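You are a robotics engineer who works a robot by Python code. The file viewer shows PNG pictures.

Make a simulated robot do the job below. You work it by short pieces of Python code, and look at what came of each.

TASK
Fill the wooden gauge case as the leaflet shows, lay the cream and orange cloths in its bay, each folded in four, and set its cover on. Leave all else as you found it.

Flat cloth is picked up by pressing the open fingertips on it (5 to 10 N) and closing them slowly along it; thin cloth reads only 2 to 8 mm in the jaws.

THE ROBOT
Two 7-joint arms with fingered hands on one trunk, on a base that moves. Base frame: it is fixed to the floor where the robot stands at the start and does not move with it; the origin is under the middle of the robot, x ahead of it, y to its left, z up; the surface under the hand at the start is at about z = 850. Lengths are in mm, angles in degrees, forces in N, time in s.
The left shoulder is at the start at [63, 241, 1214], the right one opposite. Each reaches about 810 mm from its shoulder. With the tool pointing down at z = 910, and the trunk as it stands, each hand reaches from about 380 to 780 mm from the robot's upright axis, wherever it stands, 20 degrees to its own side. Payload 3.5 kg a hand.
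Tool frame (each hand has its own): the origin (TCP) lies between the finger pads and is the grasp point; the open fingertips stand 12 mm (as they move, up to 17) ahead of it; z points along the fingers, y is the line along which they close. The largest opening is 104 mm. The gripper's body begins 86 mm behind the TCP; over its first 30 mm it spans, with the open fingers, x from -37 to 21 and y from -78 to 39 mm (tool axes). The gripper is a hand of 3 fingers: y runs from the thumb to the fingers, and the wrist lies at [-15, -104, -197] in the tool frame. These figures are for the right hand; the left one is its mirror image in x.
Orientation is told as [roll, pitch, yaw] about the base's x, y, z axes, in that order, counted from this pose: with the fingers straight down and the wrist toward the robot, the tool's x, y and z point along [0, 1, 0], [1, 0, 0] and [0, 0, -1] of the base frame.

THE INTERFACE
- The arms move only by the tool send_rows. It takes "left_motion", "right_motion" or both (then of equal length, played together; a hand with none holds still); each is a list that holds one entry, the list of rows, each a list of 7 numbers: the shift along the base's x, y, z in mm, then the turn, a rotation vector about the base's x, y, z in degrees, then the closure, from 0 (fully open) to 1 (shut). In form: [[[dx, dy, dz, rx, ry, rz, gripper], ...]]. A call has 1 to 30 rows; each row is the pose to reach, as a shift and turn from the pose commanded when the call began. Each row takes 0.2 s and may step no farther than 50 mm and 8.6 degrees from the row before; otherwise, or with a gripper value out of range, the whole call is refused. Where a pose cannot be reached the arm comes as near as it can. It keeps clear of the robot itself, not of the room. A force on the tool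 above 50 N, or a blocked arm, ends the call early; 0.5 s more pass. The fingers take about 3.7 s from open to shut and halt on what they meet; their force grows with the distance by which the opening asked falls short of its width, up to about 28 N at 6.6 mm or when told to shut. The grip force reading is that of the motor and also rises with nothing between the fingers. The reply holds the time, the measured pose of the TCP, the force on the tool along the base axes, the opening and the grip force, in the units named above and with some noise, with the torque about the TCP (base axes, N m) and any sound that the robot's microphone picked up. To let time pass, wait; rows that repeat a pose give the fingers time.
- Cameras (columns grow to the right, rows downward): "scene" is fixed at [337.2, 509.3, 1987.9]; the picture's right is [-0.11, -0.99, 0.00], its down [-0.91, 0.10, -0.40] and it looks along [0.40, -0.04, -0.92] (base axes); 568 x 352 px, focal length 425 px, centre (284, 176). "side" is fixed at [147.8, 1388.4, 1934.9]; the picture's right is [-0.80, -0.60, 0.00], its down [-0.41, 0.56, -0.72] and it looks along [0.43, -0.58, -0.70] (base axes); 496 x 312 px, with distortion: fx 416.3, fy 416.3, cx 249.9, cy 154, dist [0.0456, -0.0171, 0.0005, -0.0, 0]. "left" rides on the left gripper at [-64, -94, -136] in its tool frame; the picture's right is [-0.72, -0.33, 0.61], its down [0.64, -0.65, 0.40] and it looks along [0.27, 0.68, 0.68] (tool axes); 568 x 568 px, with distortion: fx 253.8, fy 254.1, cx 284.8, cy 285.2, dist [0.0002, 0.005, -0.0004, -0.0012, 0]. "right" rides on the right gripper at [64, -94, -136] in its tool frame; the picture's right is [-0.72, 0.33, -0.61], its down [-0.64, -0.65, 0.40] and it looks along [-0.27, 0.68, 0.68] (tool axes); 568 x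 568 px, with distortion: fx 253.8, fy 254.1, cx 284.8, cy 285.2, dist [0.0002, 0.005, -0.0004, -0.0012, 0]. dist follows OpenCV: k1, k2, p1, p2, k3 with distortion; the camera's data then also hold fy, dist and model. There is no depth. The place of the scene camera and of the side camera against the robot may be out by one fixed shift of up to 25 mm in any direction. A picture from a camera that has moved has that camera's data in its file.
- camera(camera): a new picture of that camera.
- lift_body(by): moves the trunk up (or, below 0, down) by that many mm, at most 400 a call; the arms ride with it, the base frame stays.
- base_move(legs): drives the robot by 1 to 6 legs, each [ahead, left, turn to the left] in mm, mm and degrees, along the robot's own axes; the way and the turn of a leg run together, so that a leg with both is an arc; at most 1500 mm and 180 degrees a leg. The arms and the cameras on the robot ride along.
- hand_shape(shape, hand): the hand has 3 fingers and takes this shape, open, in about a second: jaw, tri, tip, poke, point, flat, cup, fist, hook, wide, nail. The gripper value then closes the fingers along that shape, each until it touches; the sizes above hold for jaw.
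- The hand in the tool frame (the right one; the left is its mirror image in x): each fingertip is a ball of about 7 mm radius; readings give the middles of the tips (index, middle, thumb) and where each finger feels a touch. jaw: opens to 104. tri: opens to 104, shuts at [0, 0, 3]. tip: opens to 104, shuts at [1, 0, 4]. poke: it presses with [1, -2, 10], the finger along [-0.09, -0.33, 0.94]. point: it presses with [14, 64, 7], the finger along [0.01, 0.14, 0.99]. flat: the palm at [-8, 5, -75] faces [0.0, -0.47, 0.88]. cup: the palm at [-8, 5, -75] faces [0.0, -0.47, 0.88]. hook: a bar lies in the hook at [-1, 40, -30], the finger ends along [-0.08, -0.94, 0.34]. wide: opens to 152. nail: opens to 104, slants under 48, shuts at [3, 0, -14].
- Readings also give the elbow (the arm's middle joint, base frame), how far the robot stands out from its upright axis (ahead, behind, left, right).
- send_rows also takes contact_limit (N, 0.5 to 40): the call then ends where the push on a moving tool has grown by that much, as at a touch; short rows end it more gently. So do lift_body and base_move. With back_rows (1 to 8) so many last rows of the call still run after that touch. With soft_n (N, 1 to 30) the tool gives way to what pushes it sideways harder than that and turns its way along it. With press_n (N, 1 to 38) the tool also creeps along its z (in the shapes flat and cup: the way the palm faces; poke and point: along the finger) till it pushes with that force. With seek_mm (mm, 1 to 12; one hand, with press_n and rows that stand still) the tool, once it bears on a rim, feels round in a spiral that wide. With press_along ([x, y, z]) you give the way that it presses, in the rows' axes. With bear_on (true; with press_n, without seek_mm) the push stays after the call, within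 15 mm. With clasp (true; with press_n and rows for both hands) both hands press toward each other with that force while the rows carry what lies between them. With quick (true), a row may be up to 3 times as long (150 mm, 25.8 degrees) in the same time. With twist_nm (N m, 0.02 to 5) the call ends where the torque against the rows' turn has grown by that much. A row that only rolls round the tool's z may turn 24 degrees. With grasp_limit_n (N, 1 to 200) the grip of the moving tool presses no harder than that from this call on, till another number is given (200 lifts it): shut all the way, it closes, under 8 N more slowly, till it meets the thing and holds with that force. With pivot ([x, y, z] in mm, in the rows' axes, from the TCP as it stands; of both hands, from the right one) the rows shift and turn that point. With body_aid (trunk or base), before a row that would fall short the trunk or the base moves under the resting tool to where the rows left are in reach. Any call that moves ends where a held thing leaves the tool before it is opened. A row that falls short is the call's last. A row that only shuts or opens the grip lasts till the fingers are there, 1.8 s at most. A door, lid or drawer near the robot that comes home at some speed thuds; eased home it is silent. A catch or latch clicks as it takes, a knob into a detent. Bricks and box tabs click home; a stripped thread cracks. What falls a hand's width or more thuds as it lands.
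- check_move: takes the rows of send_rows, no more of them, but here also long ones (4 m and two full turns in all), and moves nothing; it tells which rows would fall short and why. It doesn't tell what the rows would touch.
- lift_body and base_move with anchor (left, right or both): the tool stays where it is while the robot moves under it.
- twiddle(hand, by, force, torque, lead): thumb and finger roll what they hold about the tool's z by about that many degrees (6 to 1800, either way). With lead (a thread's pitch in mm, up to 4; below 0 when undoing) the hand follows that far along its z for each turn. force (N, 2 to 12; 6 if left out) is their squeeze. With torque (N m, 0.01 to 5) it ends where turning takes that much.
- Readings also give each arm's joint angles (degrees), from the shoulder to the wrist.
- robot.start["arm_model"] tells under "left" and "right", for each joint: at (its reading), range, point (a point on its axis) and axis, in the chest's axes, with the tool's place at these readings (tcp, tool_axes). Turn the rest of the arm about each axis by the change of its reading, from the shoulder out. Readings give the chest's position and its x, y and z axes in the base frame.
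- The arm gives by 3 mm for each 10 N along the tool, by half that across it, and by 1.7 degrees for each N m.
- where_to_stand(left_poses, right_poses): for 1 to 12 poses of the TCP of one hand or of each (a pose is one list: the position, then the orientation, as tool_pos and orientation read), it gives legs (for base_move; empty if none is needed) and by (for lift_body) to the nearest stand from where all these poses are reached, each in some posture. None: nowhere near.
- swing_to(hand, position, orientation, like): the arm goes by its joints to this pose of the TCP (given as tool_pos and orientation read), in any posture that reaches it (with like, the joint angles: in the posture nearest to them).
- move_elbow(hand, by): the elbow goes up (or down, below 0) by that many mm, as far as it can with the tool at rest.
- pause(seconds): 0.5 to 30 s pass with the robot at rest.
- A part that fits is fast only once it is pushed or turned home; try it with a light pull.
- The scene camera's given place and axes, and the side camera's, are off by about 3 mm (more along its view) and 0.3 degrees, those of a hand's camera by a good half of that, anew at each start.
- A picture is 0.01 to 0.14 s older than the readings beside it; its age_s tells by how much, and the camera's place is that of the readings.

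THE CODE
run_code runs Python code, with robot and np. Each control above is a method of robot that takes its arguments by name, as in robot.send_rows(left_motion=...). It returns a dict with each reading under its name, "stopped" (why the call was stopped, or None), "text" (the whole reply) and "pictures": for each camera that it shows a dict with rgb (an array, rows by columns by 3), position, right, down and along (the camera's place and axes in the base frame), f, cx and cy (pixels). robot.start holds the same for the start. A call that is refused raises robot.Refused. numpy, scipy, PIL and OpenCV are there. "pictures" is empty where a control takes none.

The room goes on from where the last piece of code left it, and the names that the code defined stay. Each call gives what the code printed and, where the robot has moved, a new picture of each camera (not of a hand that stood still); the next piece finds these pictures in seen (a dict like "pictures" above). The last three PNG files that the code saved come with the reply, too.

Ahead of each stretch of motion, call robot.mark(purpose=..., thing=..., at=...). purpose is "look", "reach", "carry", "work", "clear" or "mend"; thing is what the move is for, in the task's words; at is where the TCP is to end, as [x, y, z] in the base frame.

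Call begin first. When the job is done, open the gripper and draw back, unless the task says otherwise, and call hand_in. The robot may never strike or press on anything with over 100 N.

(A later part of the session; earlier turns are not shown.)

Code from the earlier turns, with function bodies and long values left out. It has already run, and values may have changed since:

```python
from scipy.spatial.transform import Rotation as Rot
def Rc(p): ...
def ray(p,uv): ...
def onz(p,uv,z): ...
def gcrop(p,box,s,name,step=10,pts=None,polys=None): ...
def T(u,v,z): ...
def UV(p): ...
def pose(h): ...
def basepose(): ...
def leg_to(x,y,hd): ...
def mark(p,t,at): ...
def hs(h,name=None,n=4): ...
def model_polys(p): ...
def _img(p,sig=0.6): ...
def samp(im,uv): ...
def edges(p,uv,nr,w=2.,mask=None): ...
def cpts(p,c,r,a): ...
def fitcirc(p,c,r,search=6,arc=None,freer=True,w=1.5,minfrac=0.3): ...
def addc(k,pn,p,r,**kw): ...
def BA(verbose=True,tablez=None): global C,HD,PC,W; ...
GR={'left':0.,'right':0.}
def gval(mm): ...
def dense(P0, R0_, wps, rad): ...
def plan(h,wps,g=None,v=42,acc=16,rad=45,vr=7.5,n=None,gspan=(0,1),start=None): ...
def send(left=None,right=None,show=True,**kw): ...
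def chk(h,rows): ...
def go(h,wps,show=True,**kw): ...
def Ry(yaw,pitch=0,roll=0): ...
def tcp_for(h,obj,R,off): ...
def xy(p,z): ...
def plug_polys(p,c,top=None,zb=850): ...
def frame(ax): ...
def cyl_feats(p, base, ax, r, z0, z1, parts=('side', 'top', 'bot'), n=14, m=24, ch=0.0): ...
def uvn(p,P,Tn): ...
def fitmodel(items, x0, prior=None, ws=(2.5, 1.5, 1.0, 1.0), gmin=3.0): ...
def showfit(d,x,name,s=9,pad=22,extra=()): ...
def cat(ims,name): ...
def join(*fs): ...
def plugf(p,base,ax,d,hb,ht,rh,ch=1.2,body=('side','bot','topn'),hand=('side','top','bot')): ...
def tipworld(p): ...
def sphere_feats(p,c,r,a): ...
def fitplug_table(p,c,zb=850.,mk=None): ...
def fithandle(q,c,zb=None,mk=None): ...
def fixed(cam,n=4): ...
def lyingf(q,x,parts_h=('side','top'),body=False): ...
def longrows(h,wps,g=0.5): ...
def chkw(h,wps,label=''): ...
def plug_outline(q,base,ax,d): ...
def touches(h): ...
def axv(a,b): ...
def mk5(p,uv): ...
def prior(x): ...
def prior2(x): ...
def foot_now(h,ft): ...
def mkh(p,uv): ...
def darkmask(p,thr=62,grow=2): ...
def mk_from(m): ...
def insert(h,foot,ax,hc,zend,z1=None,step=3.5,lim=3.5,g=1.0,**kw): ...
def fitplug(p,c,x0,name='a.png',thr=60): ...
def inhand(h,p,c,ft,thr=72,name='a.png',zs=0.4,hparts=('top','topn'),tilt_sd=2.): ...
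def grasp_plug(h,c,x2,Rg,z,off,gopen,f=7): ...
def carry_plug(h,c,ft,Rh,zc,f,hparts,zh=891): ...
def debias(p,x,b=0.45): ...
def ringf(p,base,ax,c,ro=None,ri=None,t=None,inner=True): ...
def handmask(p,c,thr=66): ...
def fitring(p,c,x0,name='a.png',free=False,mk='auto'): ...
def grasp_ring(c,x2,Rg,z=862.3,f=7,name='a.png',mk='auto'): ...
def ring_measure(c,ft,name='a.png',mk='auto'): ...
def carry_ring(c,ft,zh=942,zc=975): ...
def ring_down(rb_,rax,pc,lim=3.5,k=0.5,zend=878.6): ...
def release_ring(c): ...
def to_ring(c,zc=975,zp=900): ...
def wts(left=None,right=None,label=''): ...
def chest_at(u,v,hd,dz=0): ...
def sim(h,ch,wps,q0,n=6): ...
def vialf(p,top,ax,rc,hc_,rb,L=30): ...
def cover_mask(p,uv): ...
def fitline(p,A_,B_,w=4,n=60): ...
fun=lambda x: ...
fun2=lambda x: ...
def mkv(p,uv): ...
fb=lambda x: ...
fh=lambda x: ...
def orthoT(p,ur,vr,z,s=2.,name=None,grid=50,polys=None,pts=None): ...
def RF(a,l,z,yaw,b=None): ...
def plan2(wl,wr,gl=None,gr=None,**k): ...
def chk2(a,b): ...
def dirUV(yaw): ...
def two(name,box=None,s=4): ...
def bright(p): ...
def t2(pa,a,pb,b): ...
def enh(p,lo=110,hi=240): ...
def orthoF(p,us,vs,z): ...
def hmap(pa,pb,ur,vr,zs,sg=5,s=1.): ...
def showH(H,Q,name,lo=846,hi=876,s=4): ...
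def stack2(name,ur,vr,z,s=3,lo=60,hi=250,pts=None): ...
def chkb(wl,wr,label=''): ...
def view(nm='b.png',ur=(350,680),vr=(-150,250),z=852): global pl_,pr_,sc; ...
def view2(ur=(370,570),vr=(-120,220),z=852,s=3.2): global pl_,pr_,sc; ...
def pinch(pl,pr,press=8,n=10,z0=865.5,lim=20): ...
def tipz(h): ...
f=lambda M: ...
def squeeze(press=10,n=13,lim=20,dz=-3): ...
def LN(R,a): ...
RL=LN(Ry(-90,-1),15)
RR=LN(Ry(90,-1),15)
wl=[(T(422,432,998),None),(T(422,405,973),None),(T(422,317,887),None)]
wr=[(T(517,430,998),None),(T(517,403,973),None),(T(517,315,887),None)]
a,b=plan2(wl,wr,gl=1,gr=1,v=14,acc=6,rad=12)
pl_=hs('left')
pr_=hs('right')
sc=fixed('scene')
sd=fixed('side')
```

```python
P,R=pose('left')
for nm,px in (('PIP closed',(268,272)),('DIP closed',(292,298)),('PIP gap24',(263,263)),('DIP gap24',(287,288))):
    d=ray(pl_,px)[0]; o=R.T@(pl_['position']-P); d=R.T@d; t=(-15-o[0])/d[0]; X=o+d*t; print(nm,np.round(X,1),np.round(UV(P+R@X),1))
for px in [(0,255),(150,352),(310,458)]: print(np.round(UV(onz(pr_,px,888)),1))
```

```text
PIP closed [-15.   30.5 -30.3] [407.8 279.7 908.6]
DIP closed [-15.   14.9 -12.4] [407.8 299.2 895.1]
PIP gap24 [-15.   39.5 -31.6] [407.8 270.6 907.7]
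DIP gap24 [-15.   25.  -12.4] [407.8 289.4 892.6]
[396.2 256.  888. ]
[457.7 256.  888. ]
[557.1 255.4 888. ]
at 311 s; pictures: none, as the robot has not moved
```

```python
g=gval(26)
d=T(0,-4,-5)
A=[[*map(float,d*f),0,0,0,gg] for f,gg in ((0.6,1),(1,1),(1,g),(1,g),(1,g),(1,g))]
mark('clear','cream cloth, in the bay',T(422,265,950))
r=send(left=A,right=A,show=False)
pL=UV(pose('left')[0]); pR=UV(pose('right')[0])
D=[np.array(x) for x in ((0,-5,12),(0,-22,35),(0,-50,70))]
a,b=plan2([(T(*(pL+x)),None) for x in D],[(T(*(pR+x)),None) for x in D],v=14,acc=6,rad=12)
r=send(left=a,right=b)
pl_=hs('left'); pr_=hs('right'); sc=fixed('scene'); sd=fixed('side')
cat([gcrop(sd,(290,105,400,200),7,None,10),gcrop(sc,(305,220,420,330),7,None,10)],'a.png')
stack2('c.png',(360,600),(230,500),865,3,40,255)
```

```text
t=315.6 stop=None
 left pos [459.7 189.8 951.8] uv [422.3 262.7 951.8] ori [  0.1  14.2 -99.4] F [-0.9 -0.2  0.6] M [0.06, -0.17, 0.04] gap 26.9 gf 0.1 elbow [ 439.  512. 1216.] q [  98.1   37.6 -100.7  114.9   92.3  -58.4  -14.6]
 right pos [553.5 172.9 951.8] uv [517.6 261.4 951.8] ori [ -0.1 -16.2  80.3] F [-0.1  1.  -0.8] M [-0.04, 0.01, -0.04] gap 27.2 gf 0.1 elbow [ 354. -189. 1137.] q [ 81.1  17.4 -86.4  80.2 108.5 -41.3 -42.9]
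 | left joints allow a turn about the tool's z of: [80.0, -160.0] ; right joints allow a turn about the tool's z of: [10.0, -60.0]
at 316 s; pictures: scene, right, left, side, a.png, c.png
```

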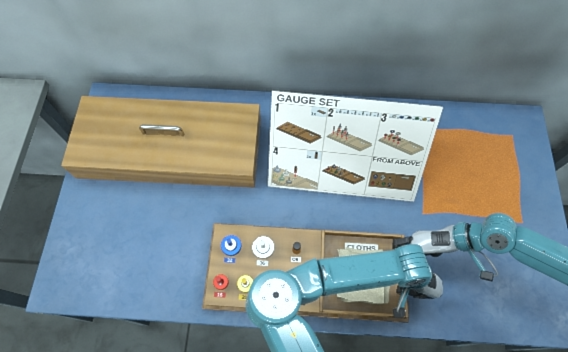

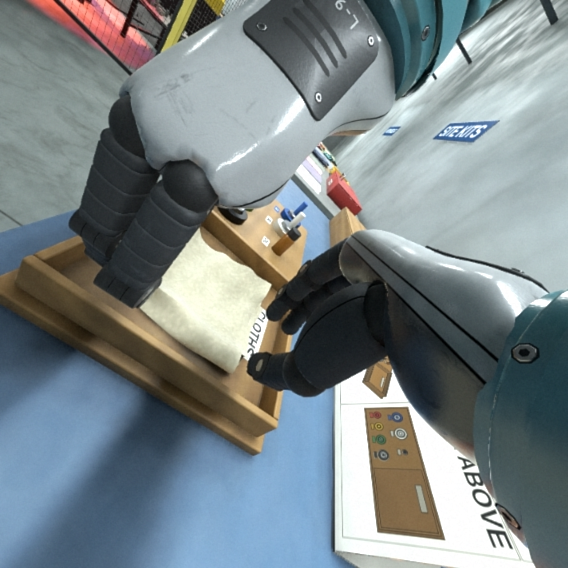

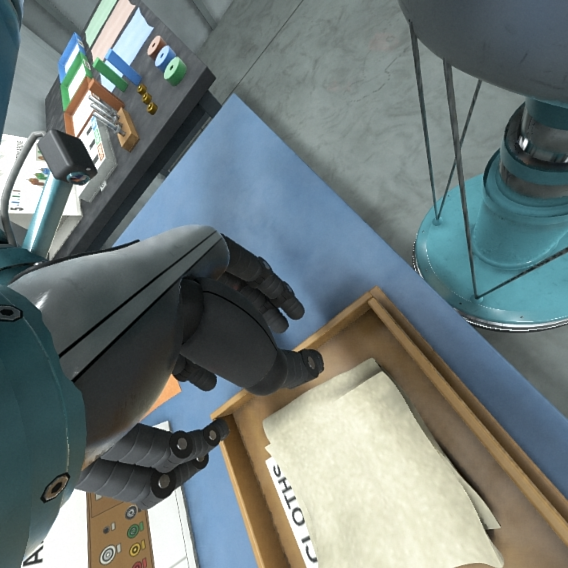

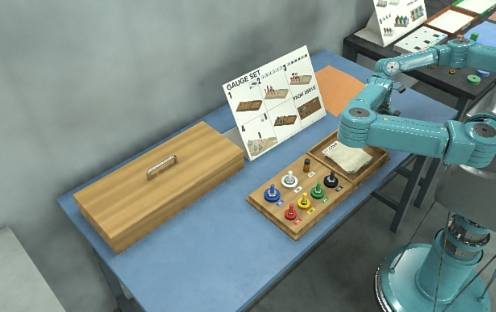

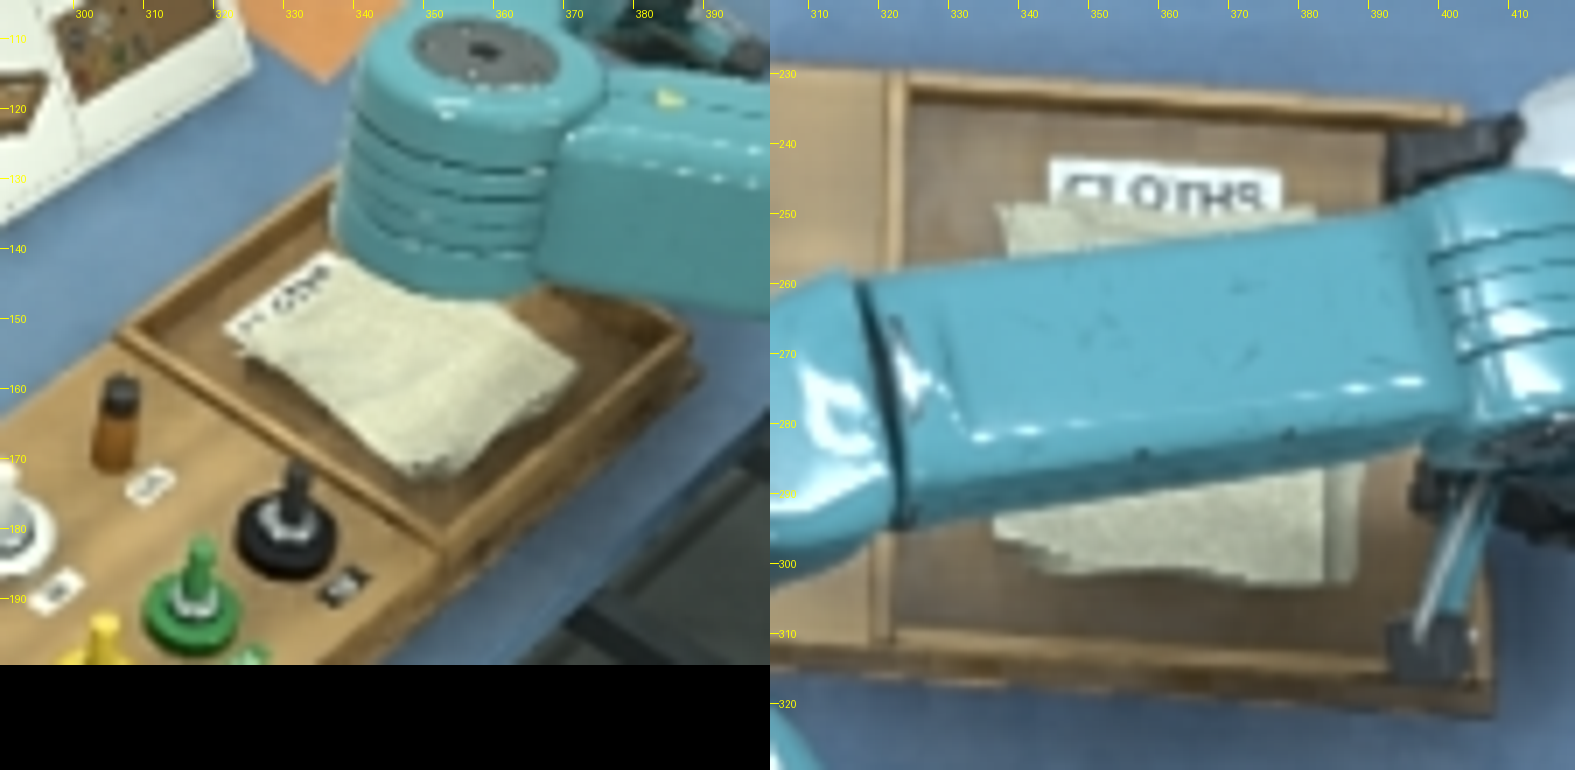

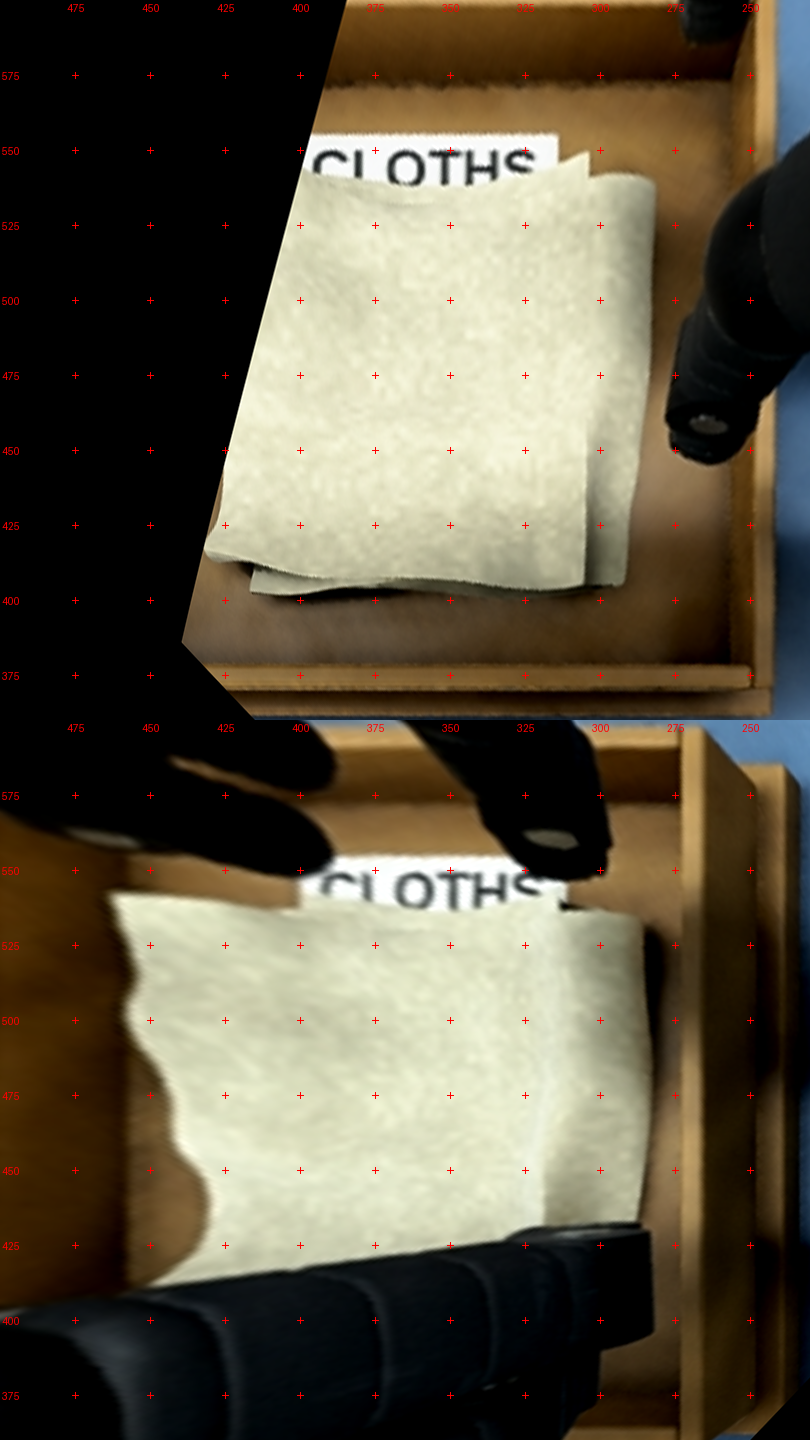

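```python
HS=np.array([[0,0,0,14],[-3,25,-12,22],[-3,42,-32,22],[-3,35,-65,24],[0,-28,-10,14],[0,-45,-45,16],[-8,10,-100,32],[-8,-45,-100,34],[-10,-50,-145,40],[-15,-104,-197,55],[64,-94,-136,24],[30,-100,-165,16]],float)
def hand_pts(h,P,R):
    S_=HS.copy()
    if h=='left': S_[:,0]*=-1
    return P+S_[:,:3]@R.T,S_[:,3]
def rowposes(h,rows):
    P0,R0_=pose(h); return [(P0+np.array(r_[:3]),Rot.from_rotvec(np.radians(r_[3:6])).as_matrix()@R0_) for r_ in rows]
def handgap(a,b):
    out=[]
    for (P1,R1),(P2,R2) in zip(rowposes('left',a),rowposes('right',b)):
        X,r1=hand_pts('left',P1,R1); Y,r2=hand_pts('right',P2,R2)
        out.append((np.linalg.norm(X[:,None]-Y[None],axis=2)-r1[:,None]-r2[None]).min())
    return np.round(out)
orthoT(enh(sc,40,240),(600,980),(-170,260),851,2.2,'a.png',grid=50)
RL=Ry(-14,1.5); RR=Ry(12,1.5)
wl=[(T(480,232,952),Ry(-68,6)),(T(625,165,915),Ry(-20,2)),(T(660,152,872),RL)]
wr=[(T(540,100,952),Ry(62,-6)),(T(630,-50,915),Ry(18,1)),(T(660,-72,872),RR)]
a,b=plan2(wl,wr,gl=gval(56),gr=gval(56),v=36,acc=12,rad=40); chk2(a,b); print(handgap(a,b))
```

```text
check 15 every row is in reach | []
[ 29.  21.  15.  14.  10.  19.  35.  55.  77. 100. 112.  98.  96.  93.  92.]
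at 316 s; pictures: scene, side, a.png
```

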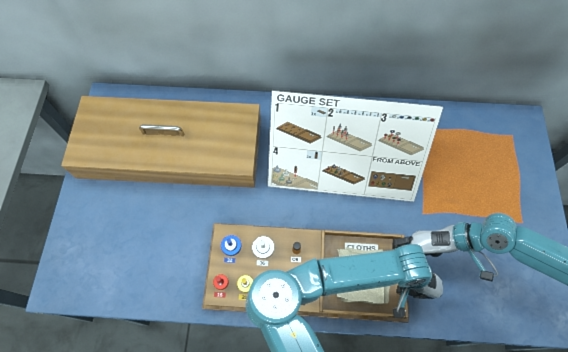

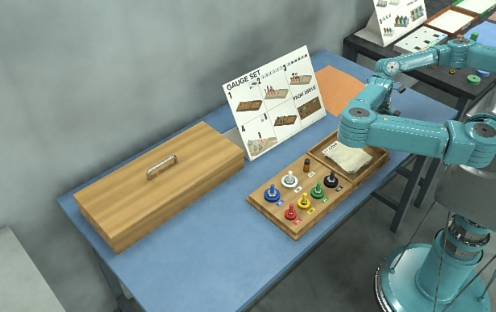

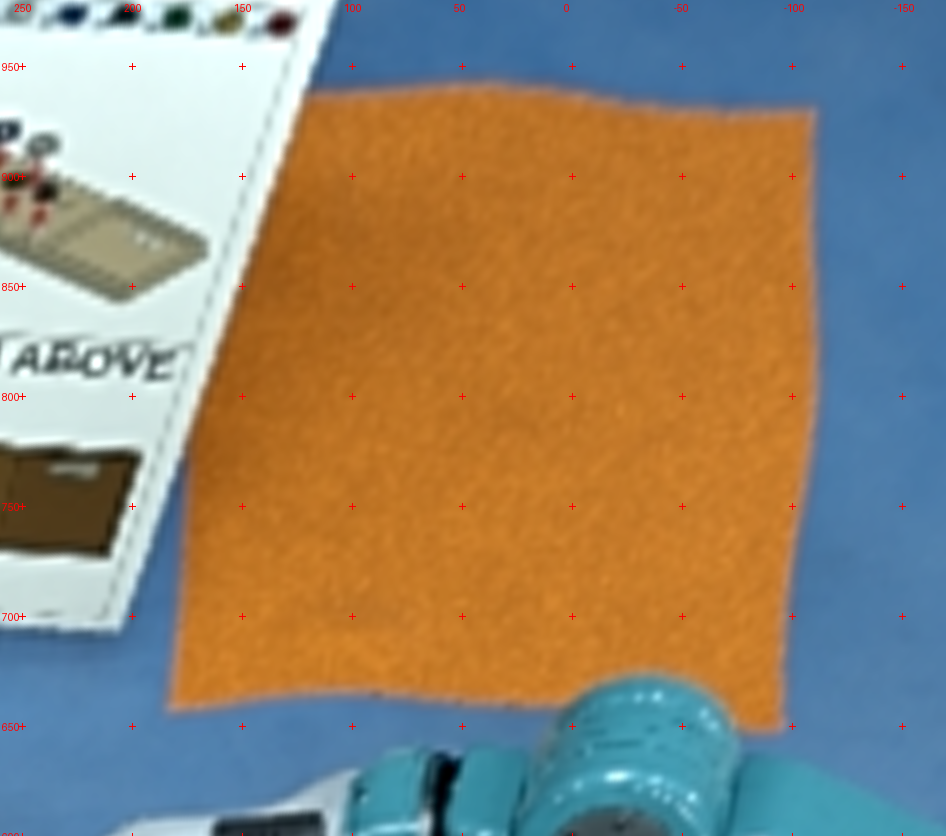

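```python
mark('reach','orange cloth, near edge',T(660,143,864))
wl=[(T(480,236,952),Ry(-70,6)),(T(625,160,915),Ry(-20,2)),(T(660,143,869),RL)]
wr=[(T(540,100,952),Ry(62,-6)),(T(630,-42,915),Ry(18,1)),(T(660,-62,869),RR)]
g=gval(56)
a=plan('left',wl,g=g,v=36,acc=12,rad=40,n=14,gspan=(0.3,0.8)); b=plan('right',wr,g=g,v=36,acc=12,rad=40,n=16,gspan=(0.3,0.8))
a=[[0,0,0,0,0,0,GR['left']]]*2+a
chk2(a,b); print(handgap(a,b))
r=send(left=a,right=b)
print(tipz('left'),tipz('right'))
view(ur=(400,960),vr=(-170,260))
```

```text
check 16 every row is in reach | []
[ 32.  34.  37.  42.  41.  40.  47.  56.  70.  86. 104. 107.  91.  81.  75.  73.]
t=319.3 stop=None
 left pos [674.3  32.5 869.6] uv [659.8 142.8 869.6] ori [  0.1   1.5 -23.6] F [-0.4 -0.6  0.7] M [0.14, -0.03, 0.05] gap 54.7 gf 0.1 elbow [ 442.  313. 1142.] q [ 83.4  -1.2 -98.4  51.   55.7 -50.4  53.2]
 right pos [ 641. -170.  869.] uv [660.2 -62.4 869. ] ori [-0.1  1.6  2.8] F [-0.9  0.6  0. ] M [-0.07, -0.12, -0.03] gap 54.7 gf 0.1 elbow [ 299. -287. 1165.] q [  86.5   39.1 -101.9   74.9   64.   -39.8   38.8]
 | left joints allow a turn about the tool's z of: [30.0, -40.0] ; right joints allow a turn about the tool's z of: [100.0, -10.0]
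[[691.9 129.9 864.8]
 [696.2 144.2 864.7]
 [624.8 152.1 867.1]] [[693.3 -49.3 863.9]
 [697.  -65.3 864.3]
 [625.  -70.  867.6]]
at 319 s; pictures: scene, right, left, side, b.png, a.png
```

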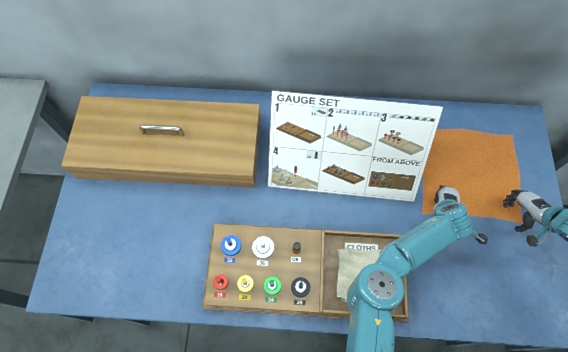

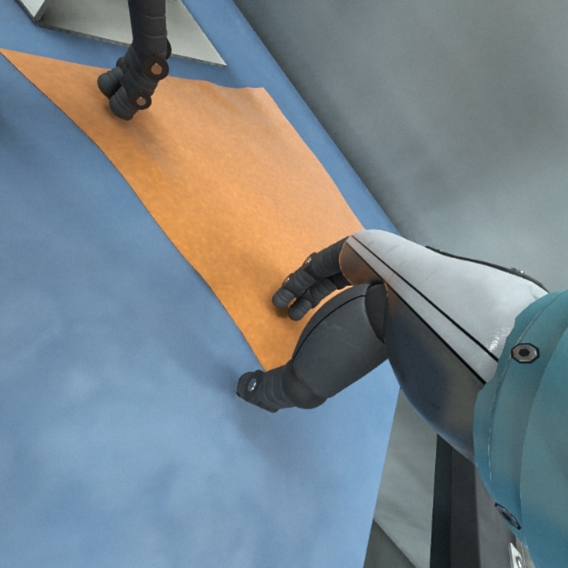

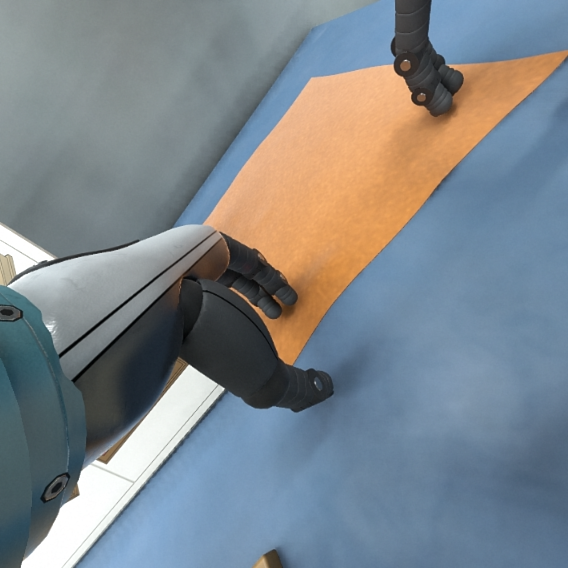

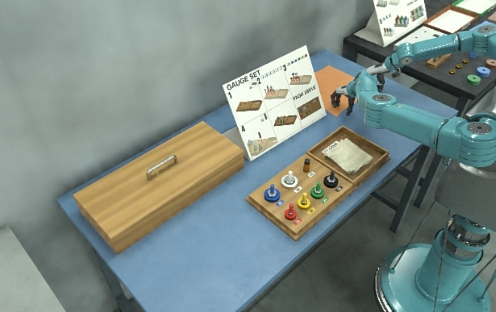

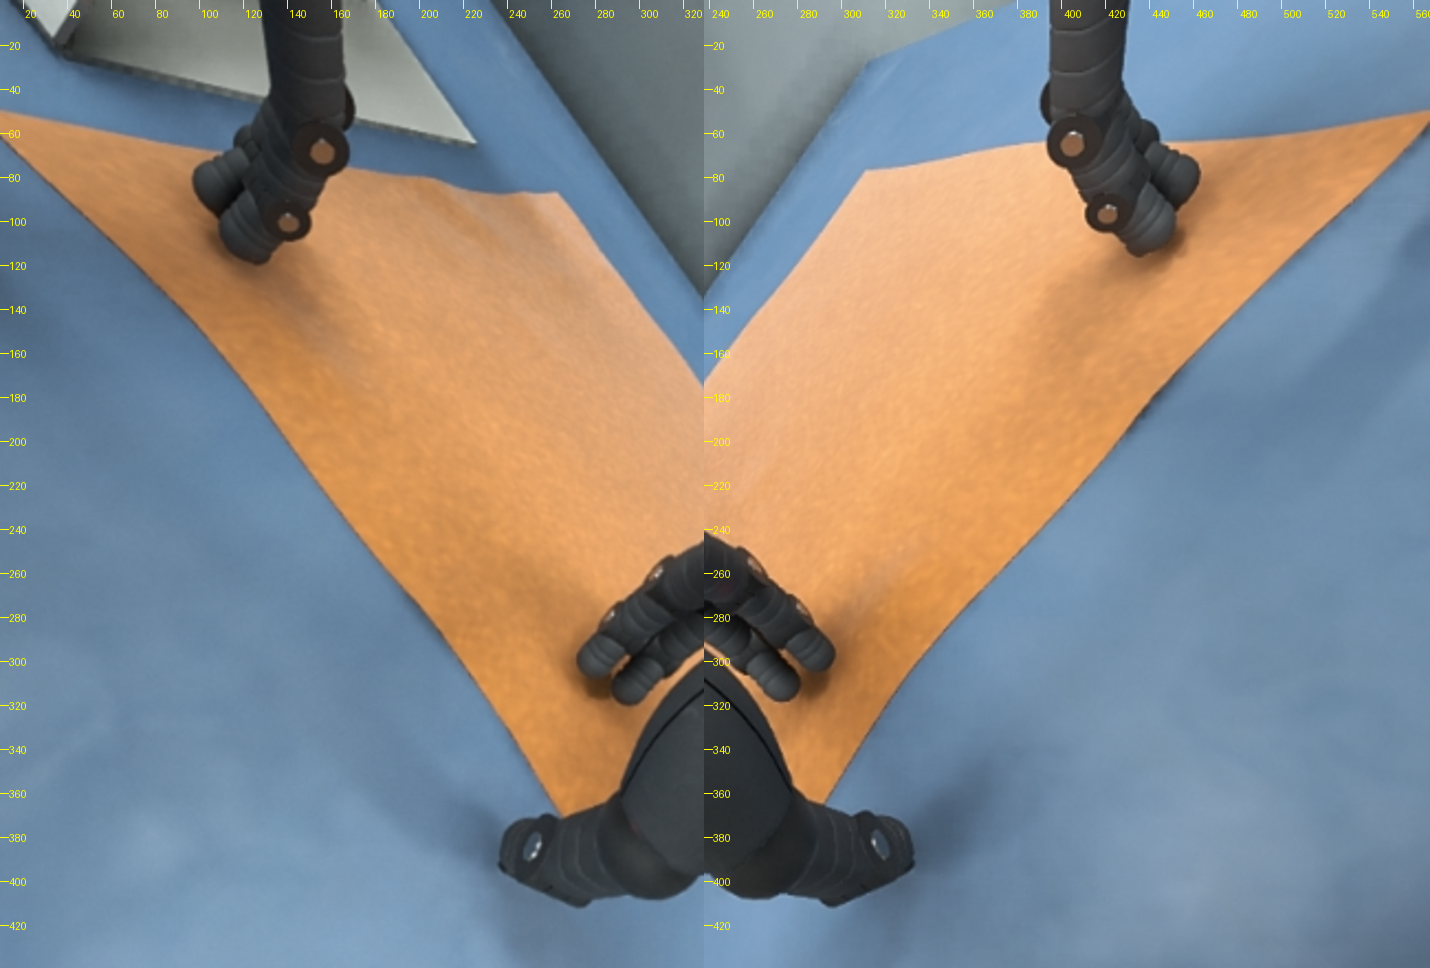

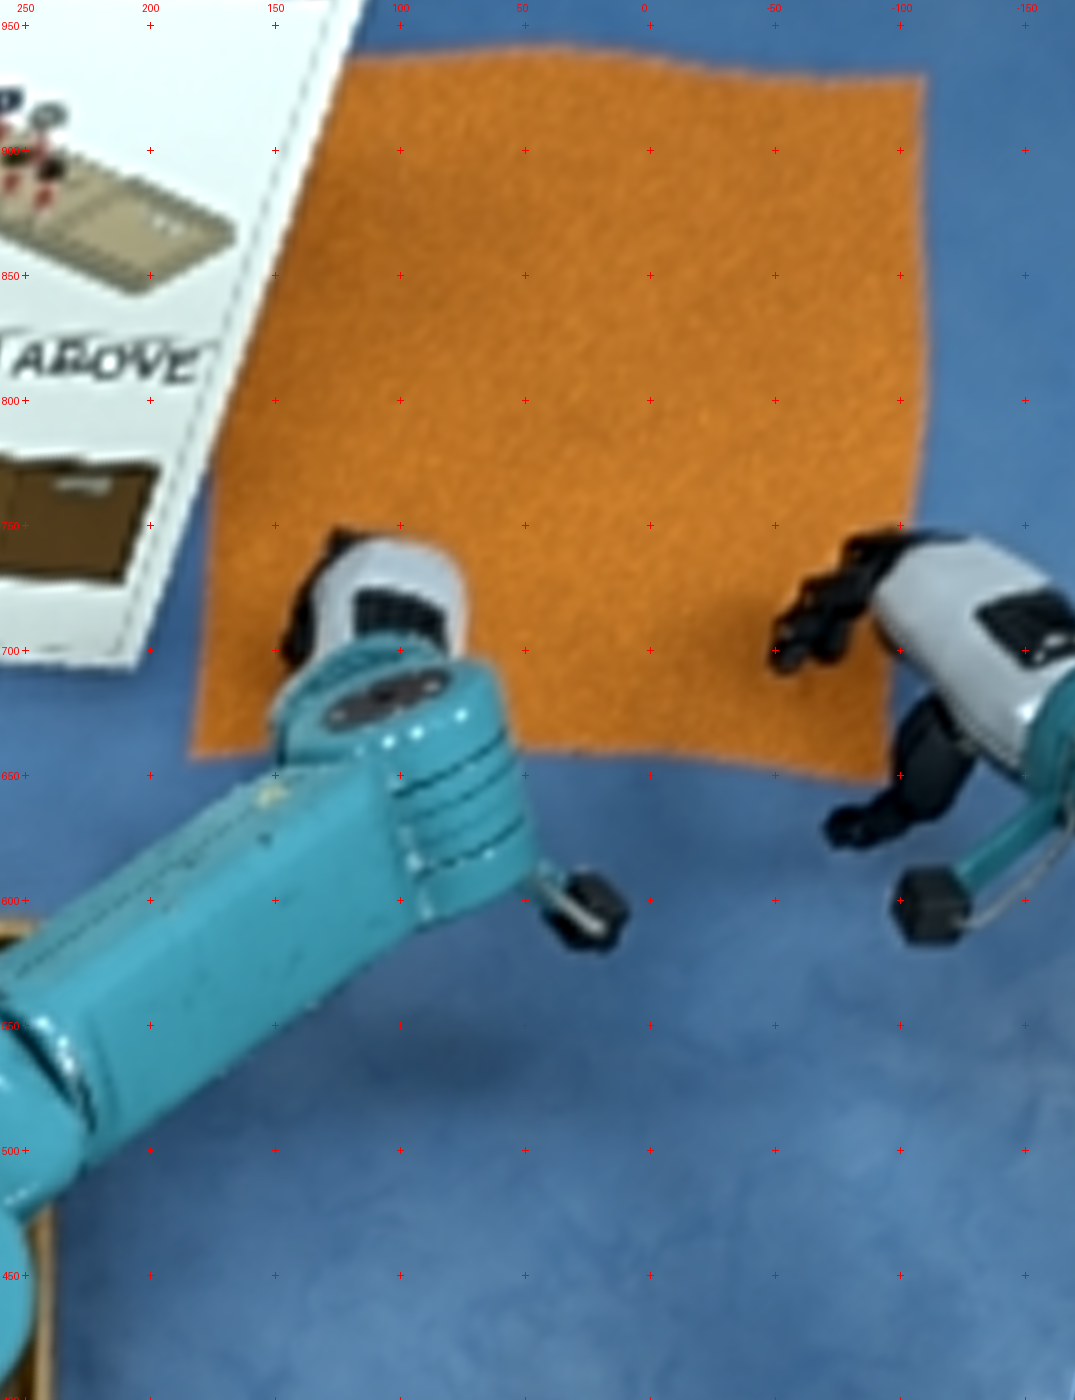

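```python
mark('work','orange cloth, draw it within reach',T(488,151,863))
g=GR['left']
s=np.r_[0,0,0,0,[0.5-0.5*np.cos(np.pi*k/12) for k in range(1,13)]]
def drag(dz,du,dv):
    rows=[]
    for i,x in enumerate(s):
        d=T(du*x,dv*x,dz*min(1,(i+1)/2)); rows.append([float(d[0]),float(d[1]),float(d[2]),0,0,0,g])
    return rows
r=send(left=drag(-6,-174,8),right=drag(-5.5,-170,8),press_n=3)
view(ur=(400,850),vr=(-170,260))
```

```text
t=323.0 stop=None
 left pos [503.7  69.3 863.1] uv [485.5 151.1 863.1] ori [  0.1   1.2 -23.6] F [1.7 0.1 3.7] M [0.01, 0.15, -0.08] gap 56.4 gf 0.1 elbow [ 448.  395. 1122.] q [  79.5   14.3 -100.9  103.5   33.5  -75.    86.4]
 right pos [ 474.7 -134.2  863.1] uv [490.3 -54.4 863.1] ori [-0.2  1.4  2.8] F [0.6 0.4 2.8] M [-0.08, -0.09, -0.03] gap 55.4 gf 0.2 elbow [ 202. -352. 1155.] q [ 77.8  60.6 -99.4 120.3  33.7 -54.4  67.6]
 | left joints allow a turn about the tool's z of: [50.0, -110.0] ; right joints allow a turn about the tool's z of: [120.0, -30.0]
at 323 s; pictures: scene, right, left, side, b.png, a.png
```

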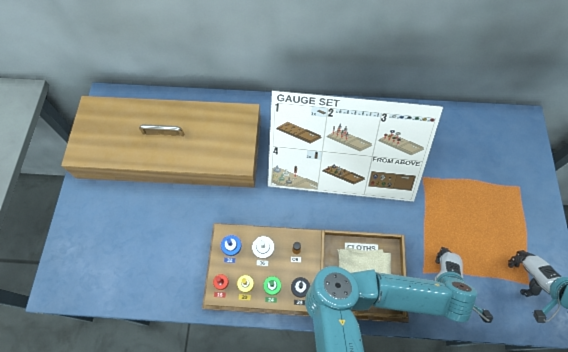

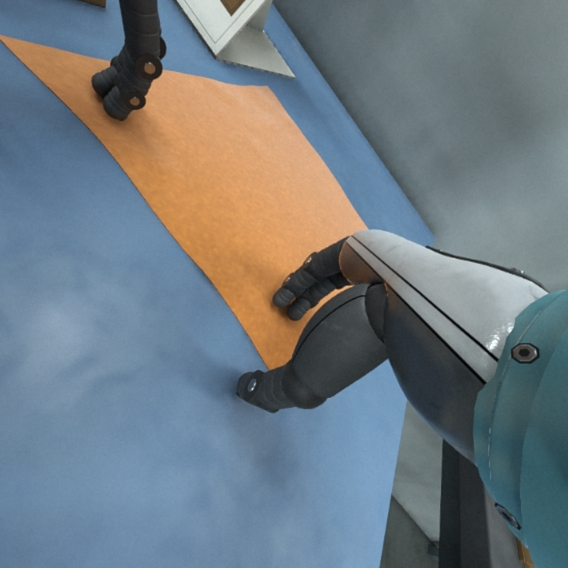

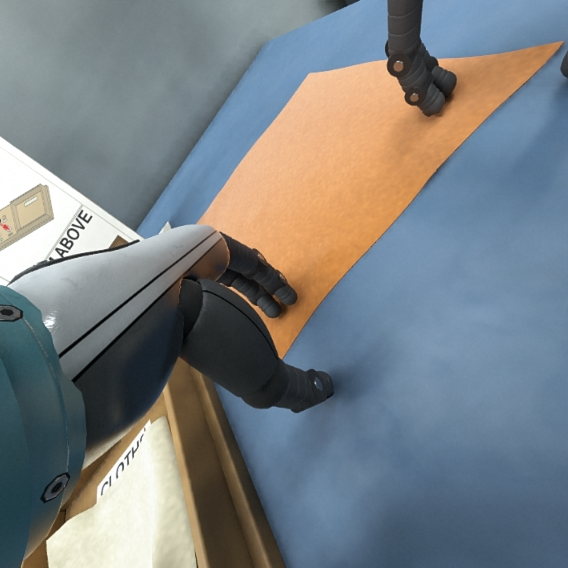

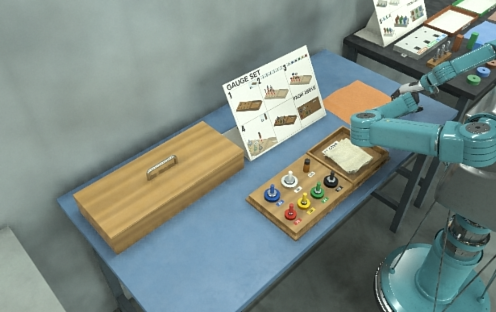

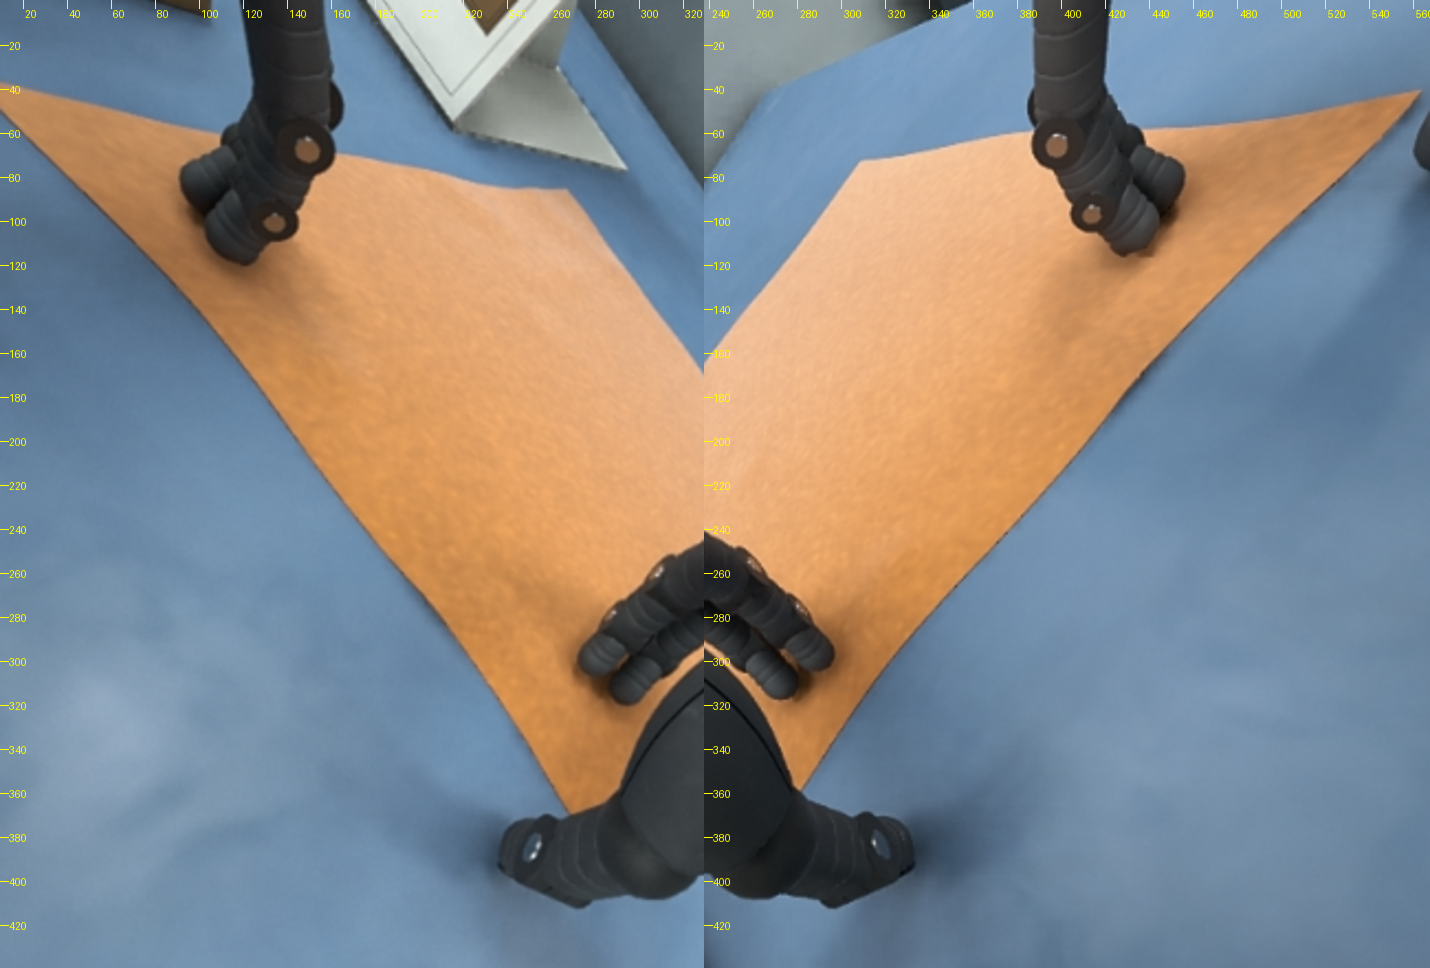

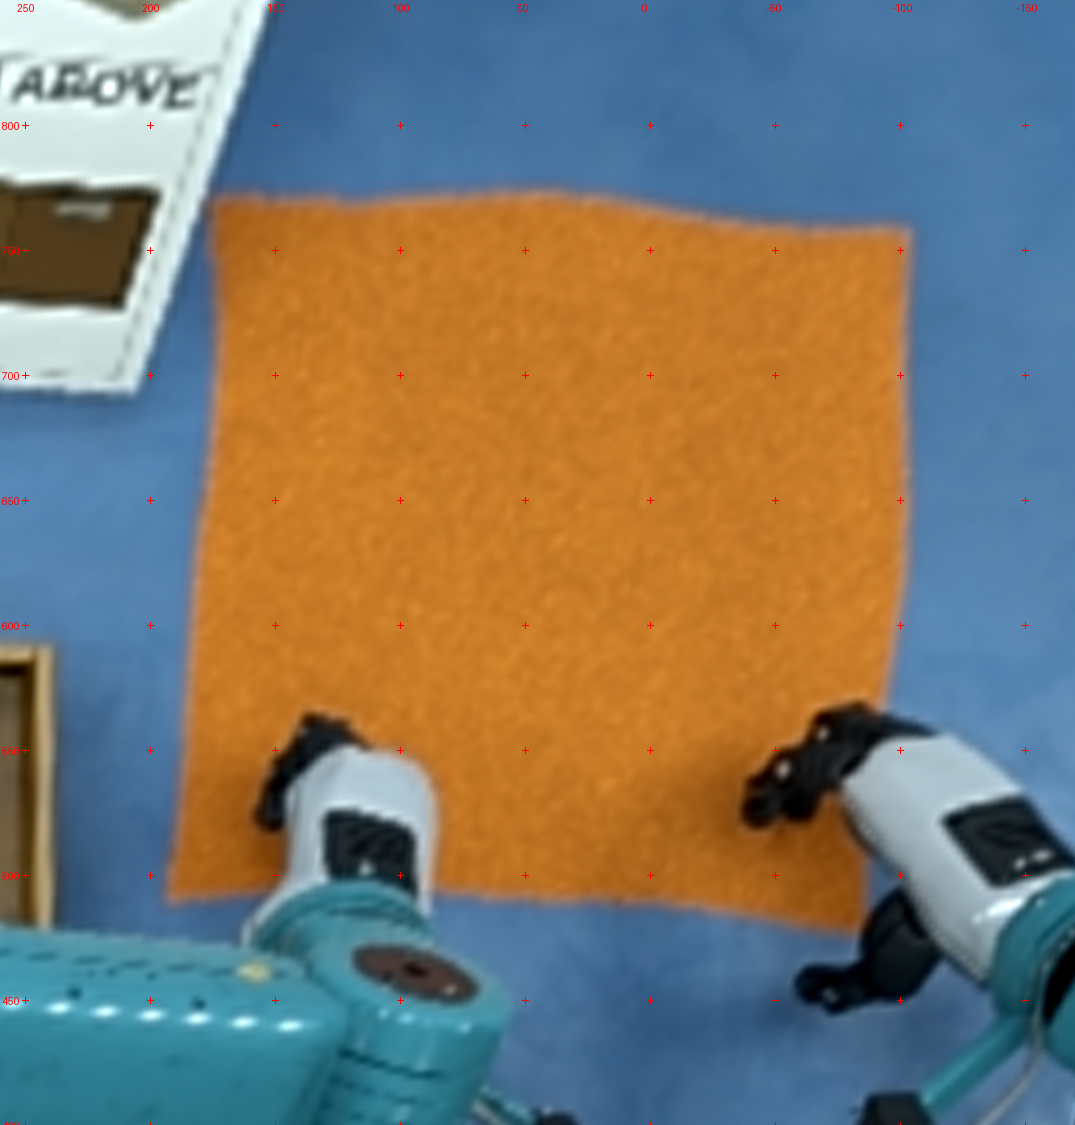

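```python
mark('reach','orange cloth, ends of its middle line',T(630,159,862))
RL=Ry(-5,-0.8); RR=Ry(-1,-0.8)
pL=UV(pose('left')[0]); pR=UV(pose('right')[0])
wl=[(T(pL[0],pL[1],885),None),(T(625,159,885),RL),(T(629.5,159,869),RL)]
wr=[(T(pR[0],pR[1],885),None),(T(614,-79,885),RR),(T(618.5,-80,869),RR)]
a,b=plan2(wl,wr,gl=gval(50),gr=gval(50),v=26,acc=10,rad=14,gspan=(0.2,0.6)); chk2(a,b); print(handgap(a,b))
r=send(left=a,right=b)
print(tipz('left'),tipz('right'))
pl_=hs('left'); pr_=hs('right'); sc=fixed('scene')
stack2('c.png',(460,790),(-130,220),851,2.2,40,255,pts=[tuple(x[:2]) for x in np.r_[tipz('left'),tipz('right')]])
```

```text
check 9 every row is in reach | []
[74. 74. 73. 72. 71. 70. 69. 70. 70.]
t=325.3 stop=None
 left pos [647.1  53.4 868.1] uv [629.6 158.9 868.1] ori [  0.   -0.8 -14.3] F [0.3 0.2 1.2] M [0.03, 0.12, -0.01] gap 50.3 gf 0.0 elbow [ 447.  347. 1130.] q [ 81.    5.5 -96.1  68.3  40.9 -61.8  73.4]
 right pos [ 596.2 -180.2  867.8] uv [617.7 -79.9 867.8] ori [  0.4  -0.5 -10.4] F [-0.7  0.3  0. ] M [-0.03, -0.08, -0.03] gap 49.6 gf 0.0 elbow [ 262. -316. 1152.] q [ 81.1  47.5 -96.2  92.   43.2 -51.2  65.4]
 | left joints allow a turn about the tool's z of: [80.0, -50.0] ; right joints allow a turn about the tool's z of: [110.0, -30.0]
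[[661.5 150.  864. ]
 [663.  167.  864.3]
 [596.5 162.  864.3]] [[650.1 -74.8 864. ]
 [649.7 -91.6 864.6]
 [583.9 -79.  864.5]]
at 325 s; pictures: scene, right, left, side, c.png
```

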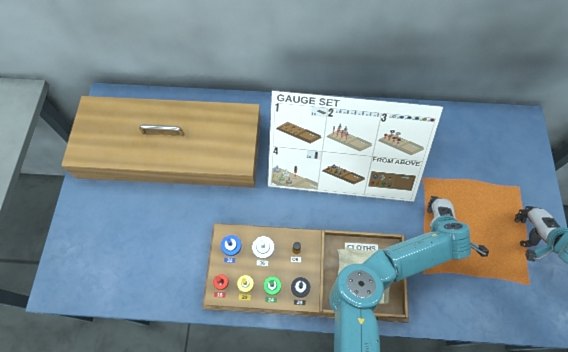

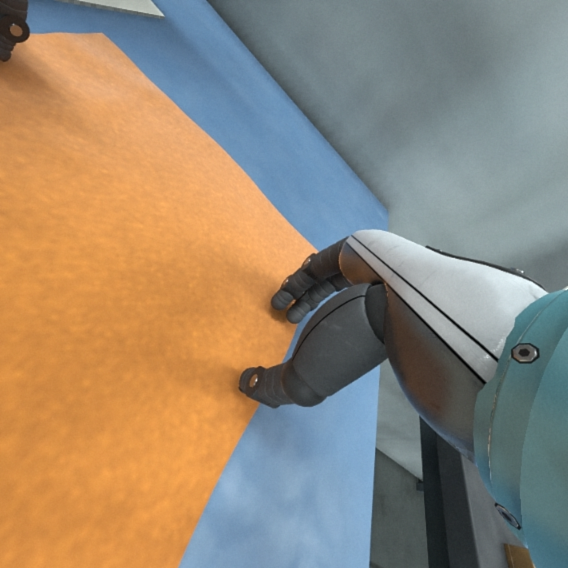

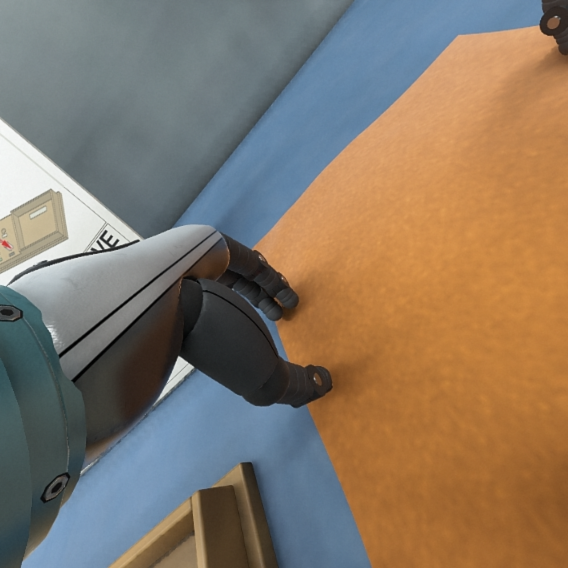

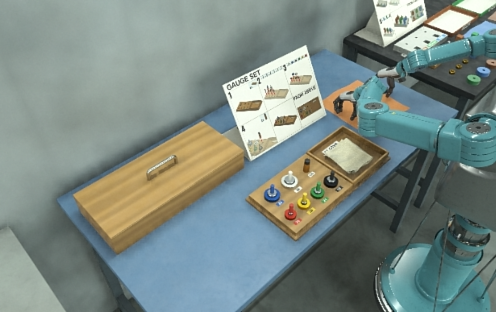

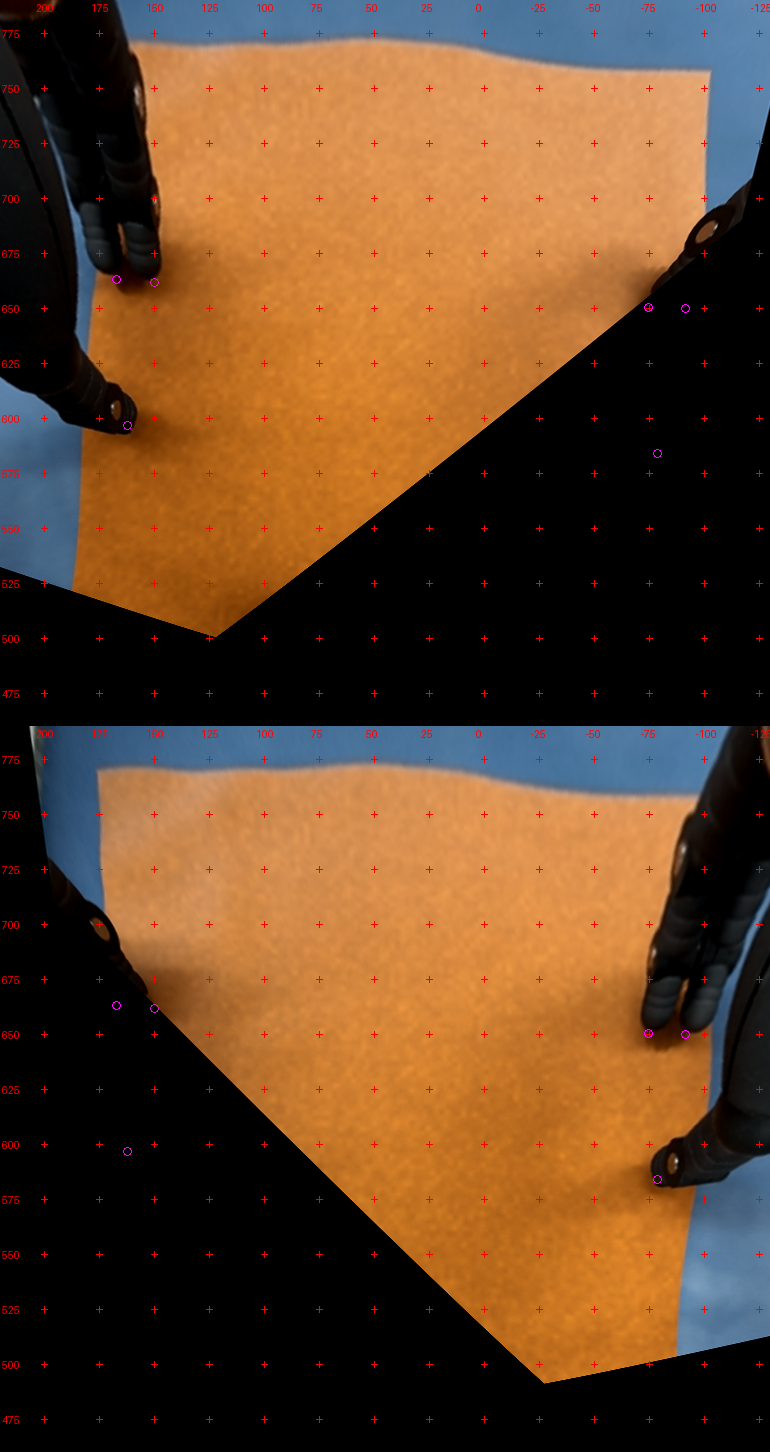

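```python
r=squeeze(press=10,n=12,dz=-5)
pl_,pr_=two('b.png'); sc=fixed('scene')
stack2('c.png',(460,790),(-130,220),851,2.2,40,255)
orthoT(enh(sc,40,240),(460,790),(-130,220),851,2.5,'a.png',grid=25)
```

```text
t=332.2 stop=None
 left pos [648.1  52.6 861. ] uv [630.7 158.3 861. ] ori [ -0.4  -1.3 -14.3] F [-0.1  0.5 10.9] M [-0.09, 0.05, -0.01] gap 9.2 gf 20.5 elbow [ 445.  345. 1125.] q [ 79.8   5.  -95.9  66.9  39.6 -60.6  73.5]
 right pos [ 598.6 -179.4  860.9] uv [619.9 -78.7 860.9] ori [  0.5  -1.1 -10.4] F [ 0.5  0.7 10. ] M [-0.09, -0.15, -0.04] gap 9.2 gf 19.9 elbow [ 263. -314. 1146.] q [ 79.6  46.8 -95.6  90.7  41.6 -50.1  65.7]
 | left_mean force: [0.8, 0.2, 9.64] ; right_mean force: [-0.13, 0.28, 9.85] ; left joints allow a turn about the tool's z of: [40.0, -50.0] ; right joints allow a turn about the tool's z of: [110.0, -30.0]
[[-5.5, 11.1, 3.1], [11.5, 8.7, 1.9], [-2.1, -2.3, 0.4]] [[6.8, 10.5, 3.0], [-10.7, 10.6, 3.1], [1.3, -4.0, 0.0]]
at 332 s; pictures: scene, right, left, side, b.png, c.png, a.png
```

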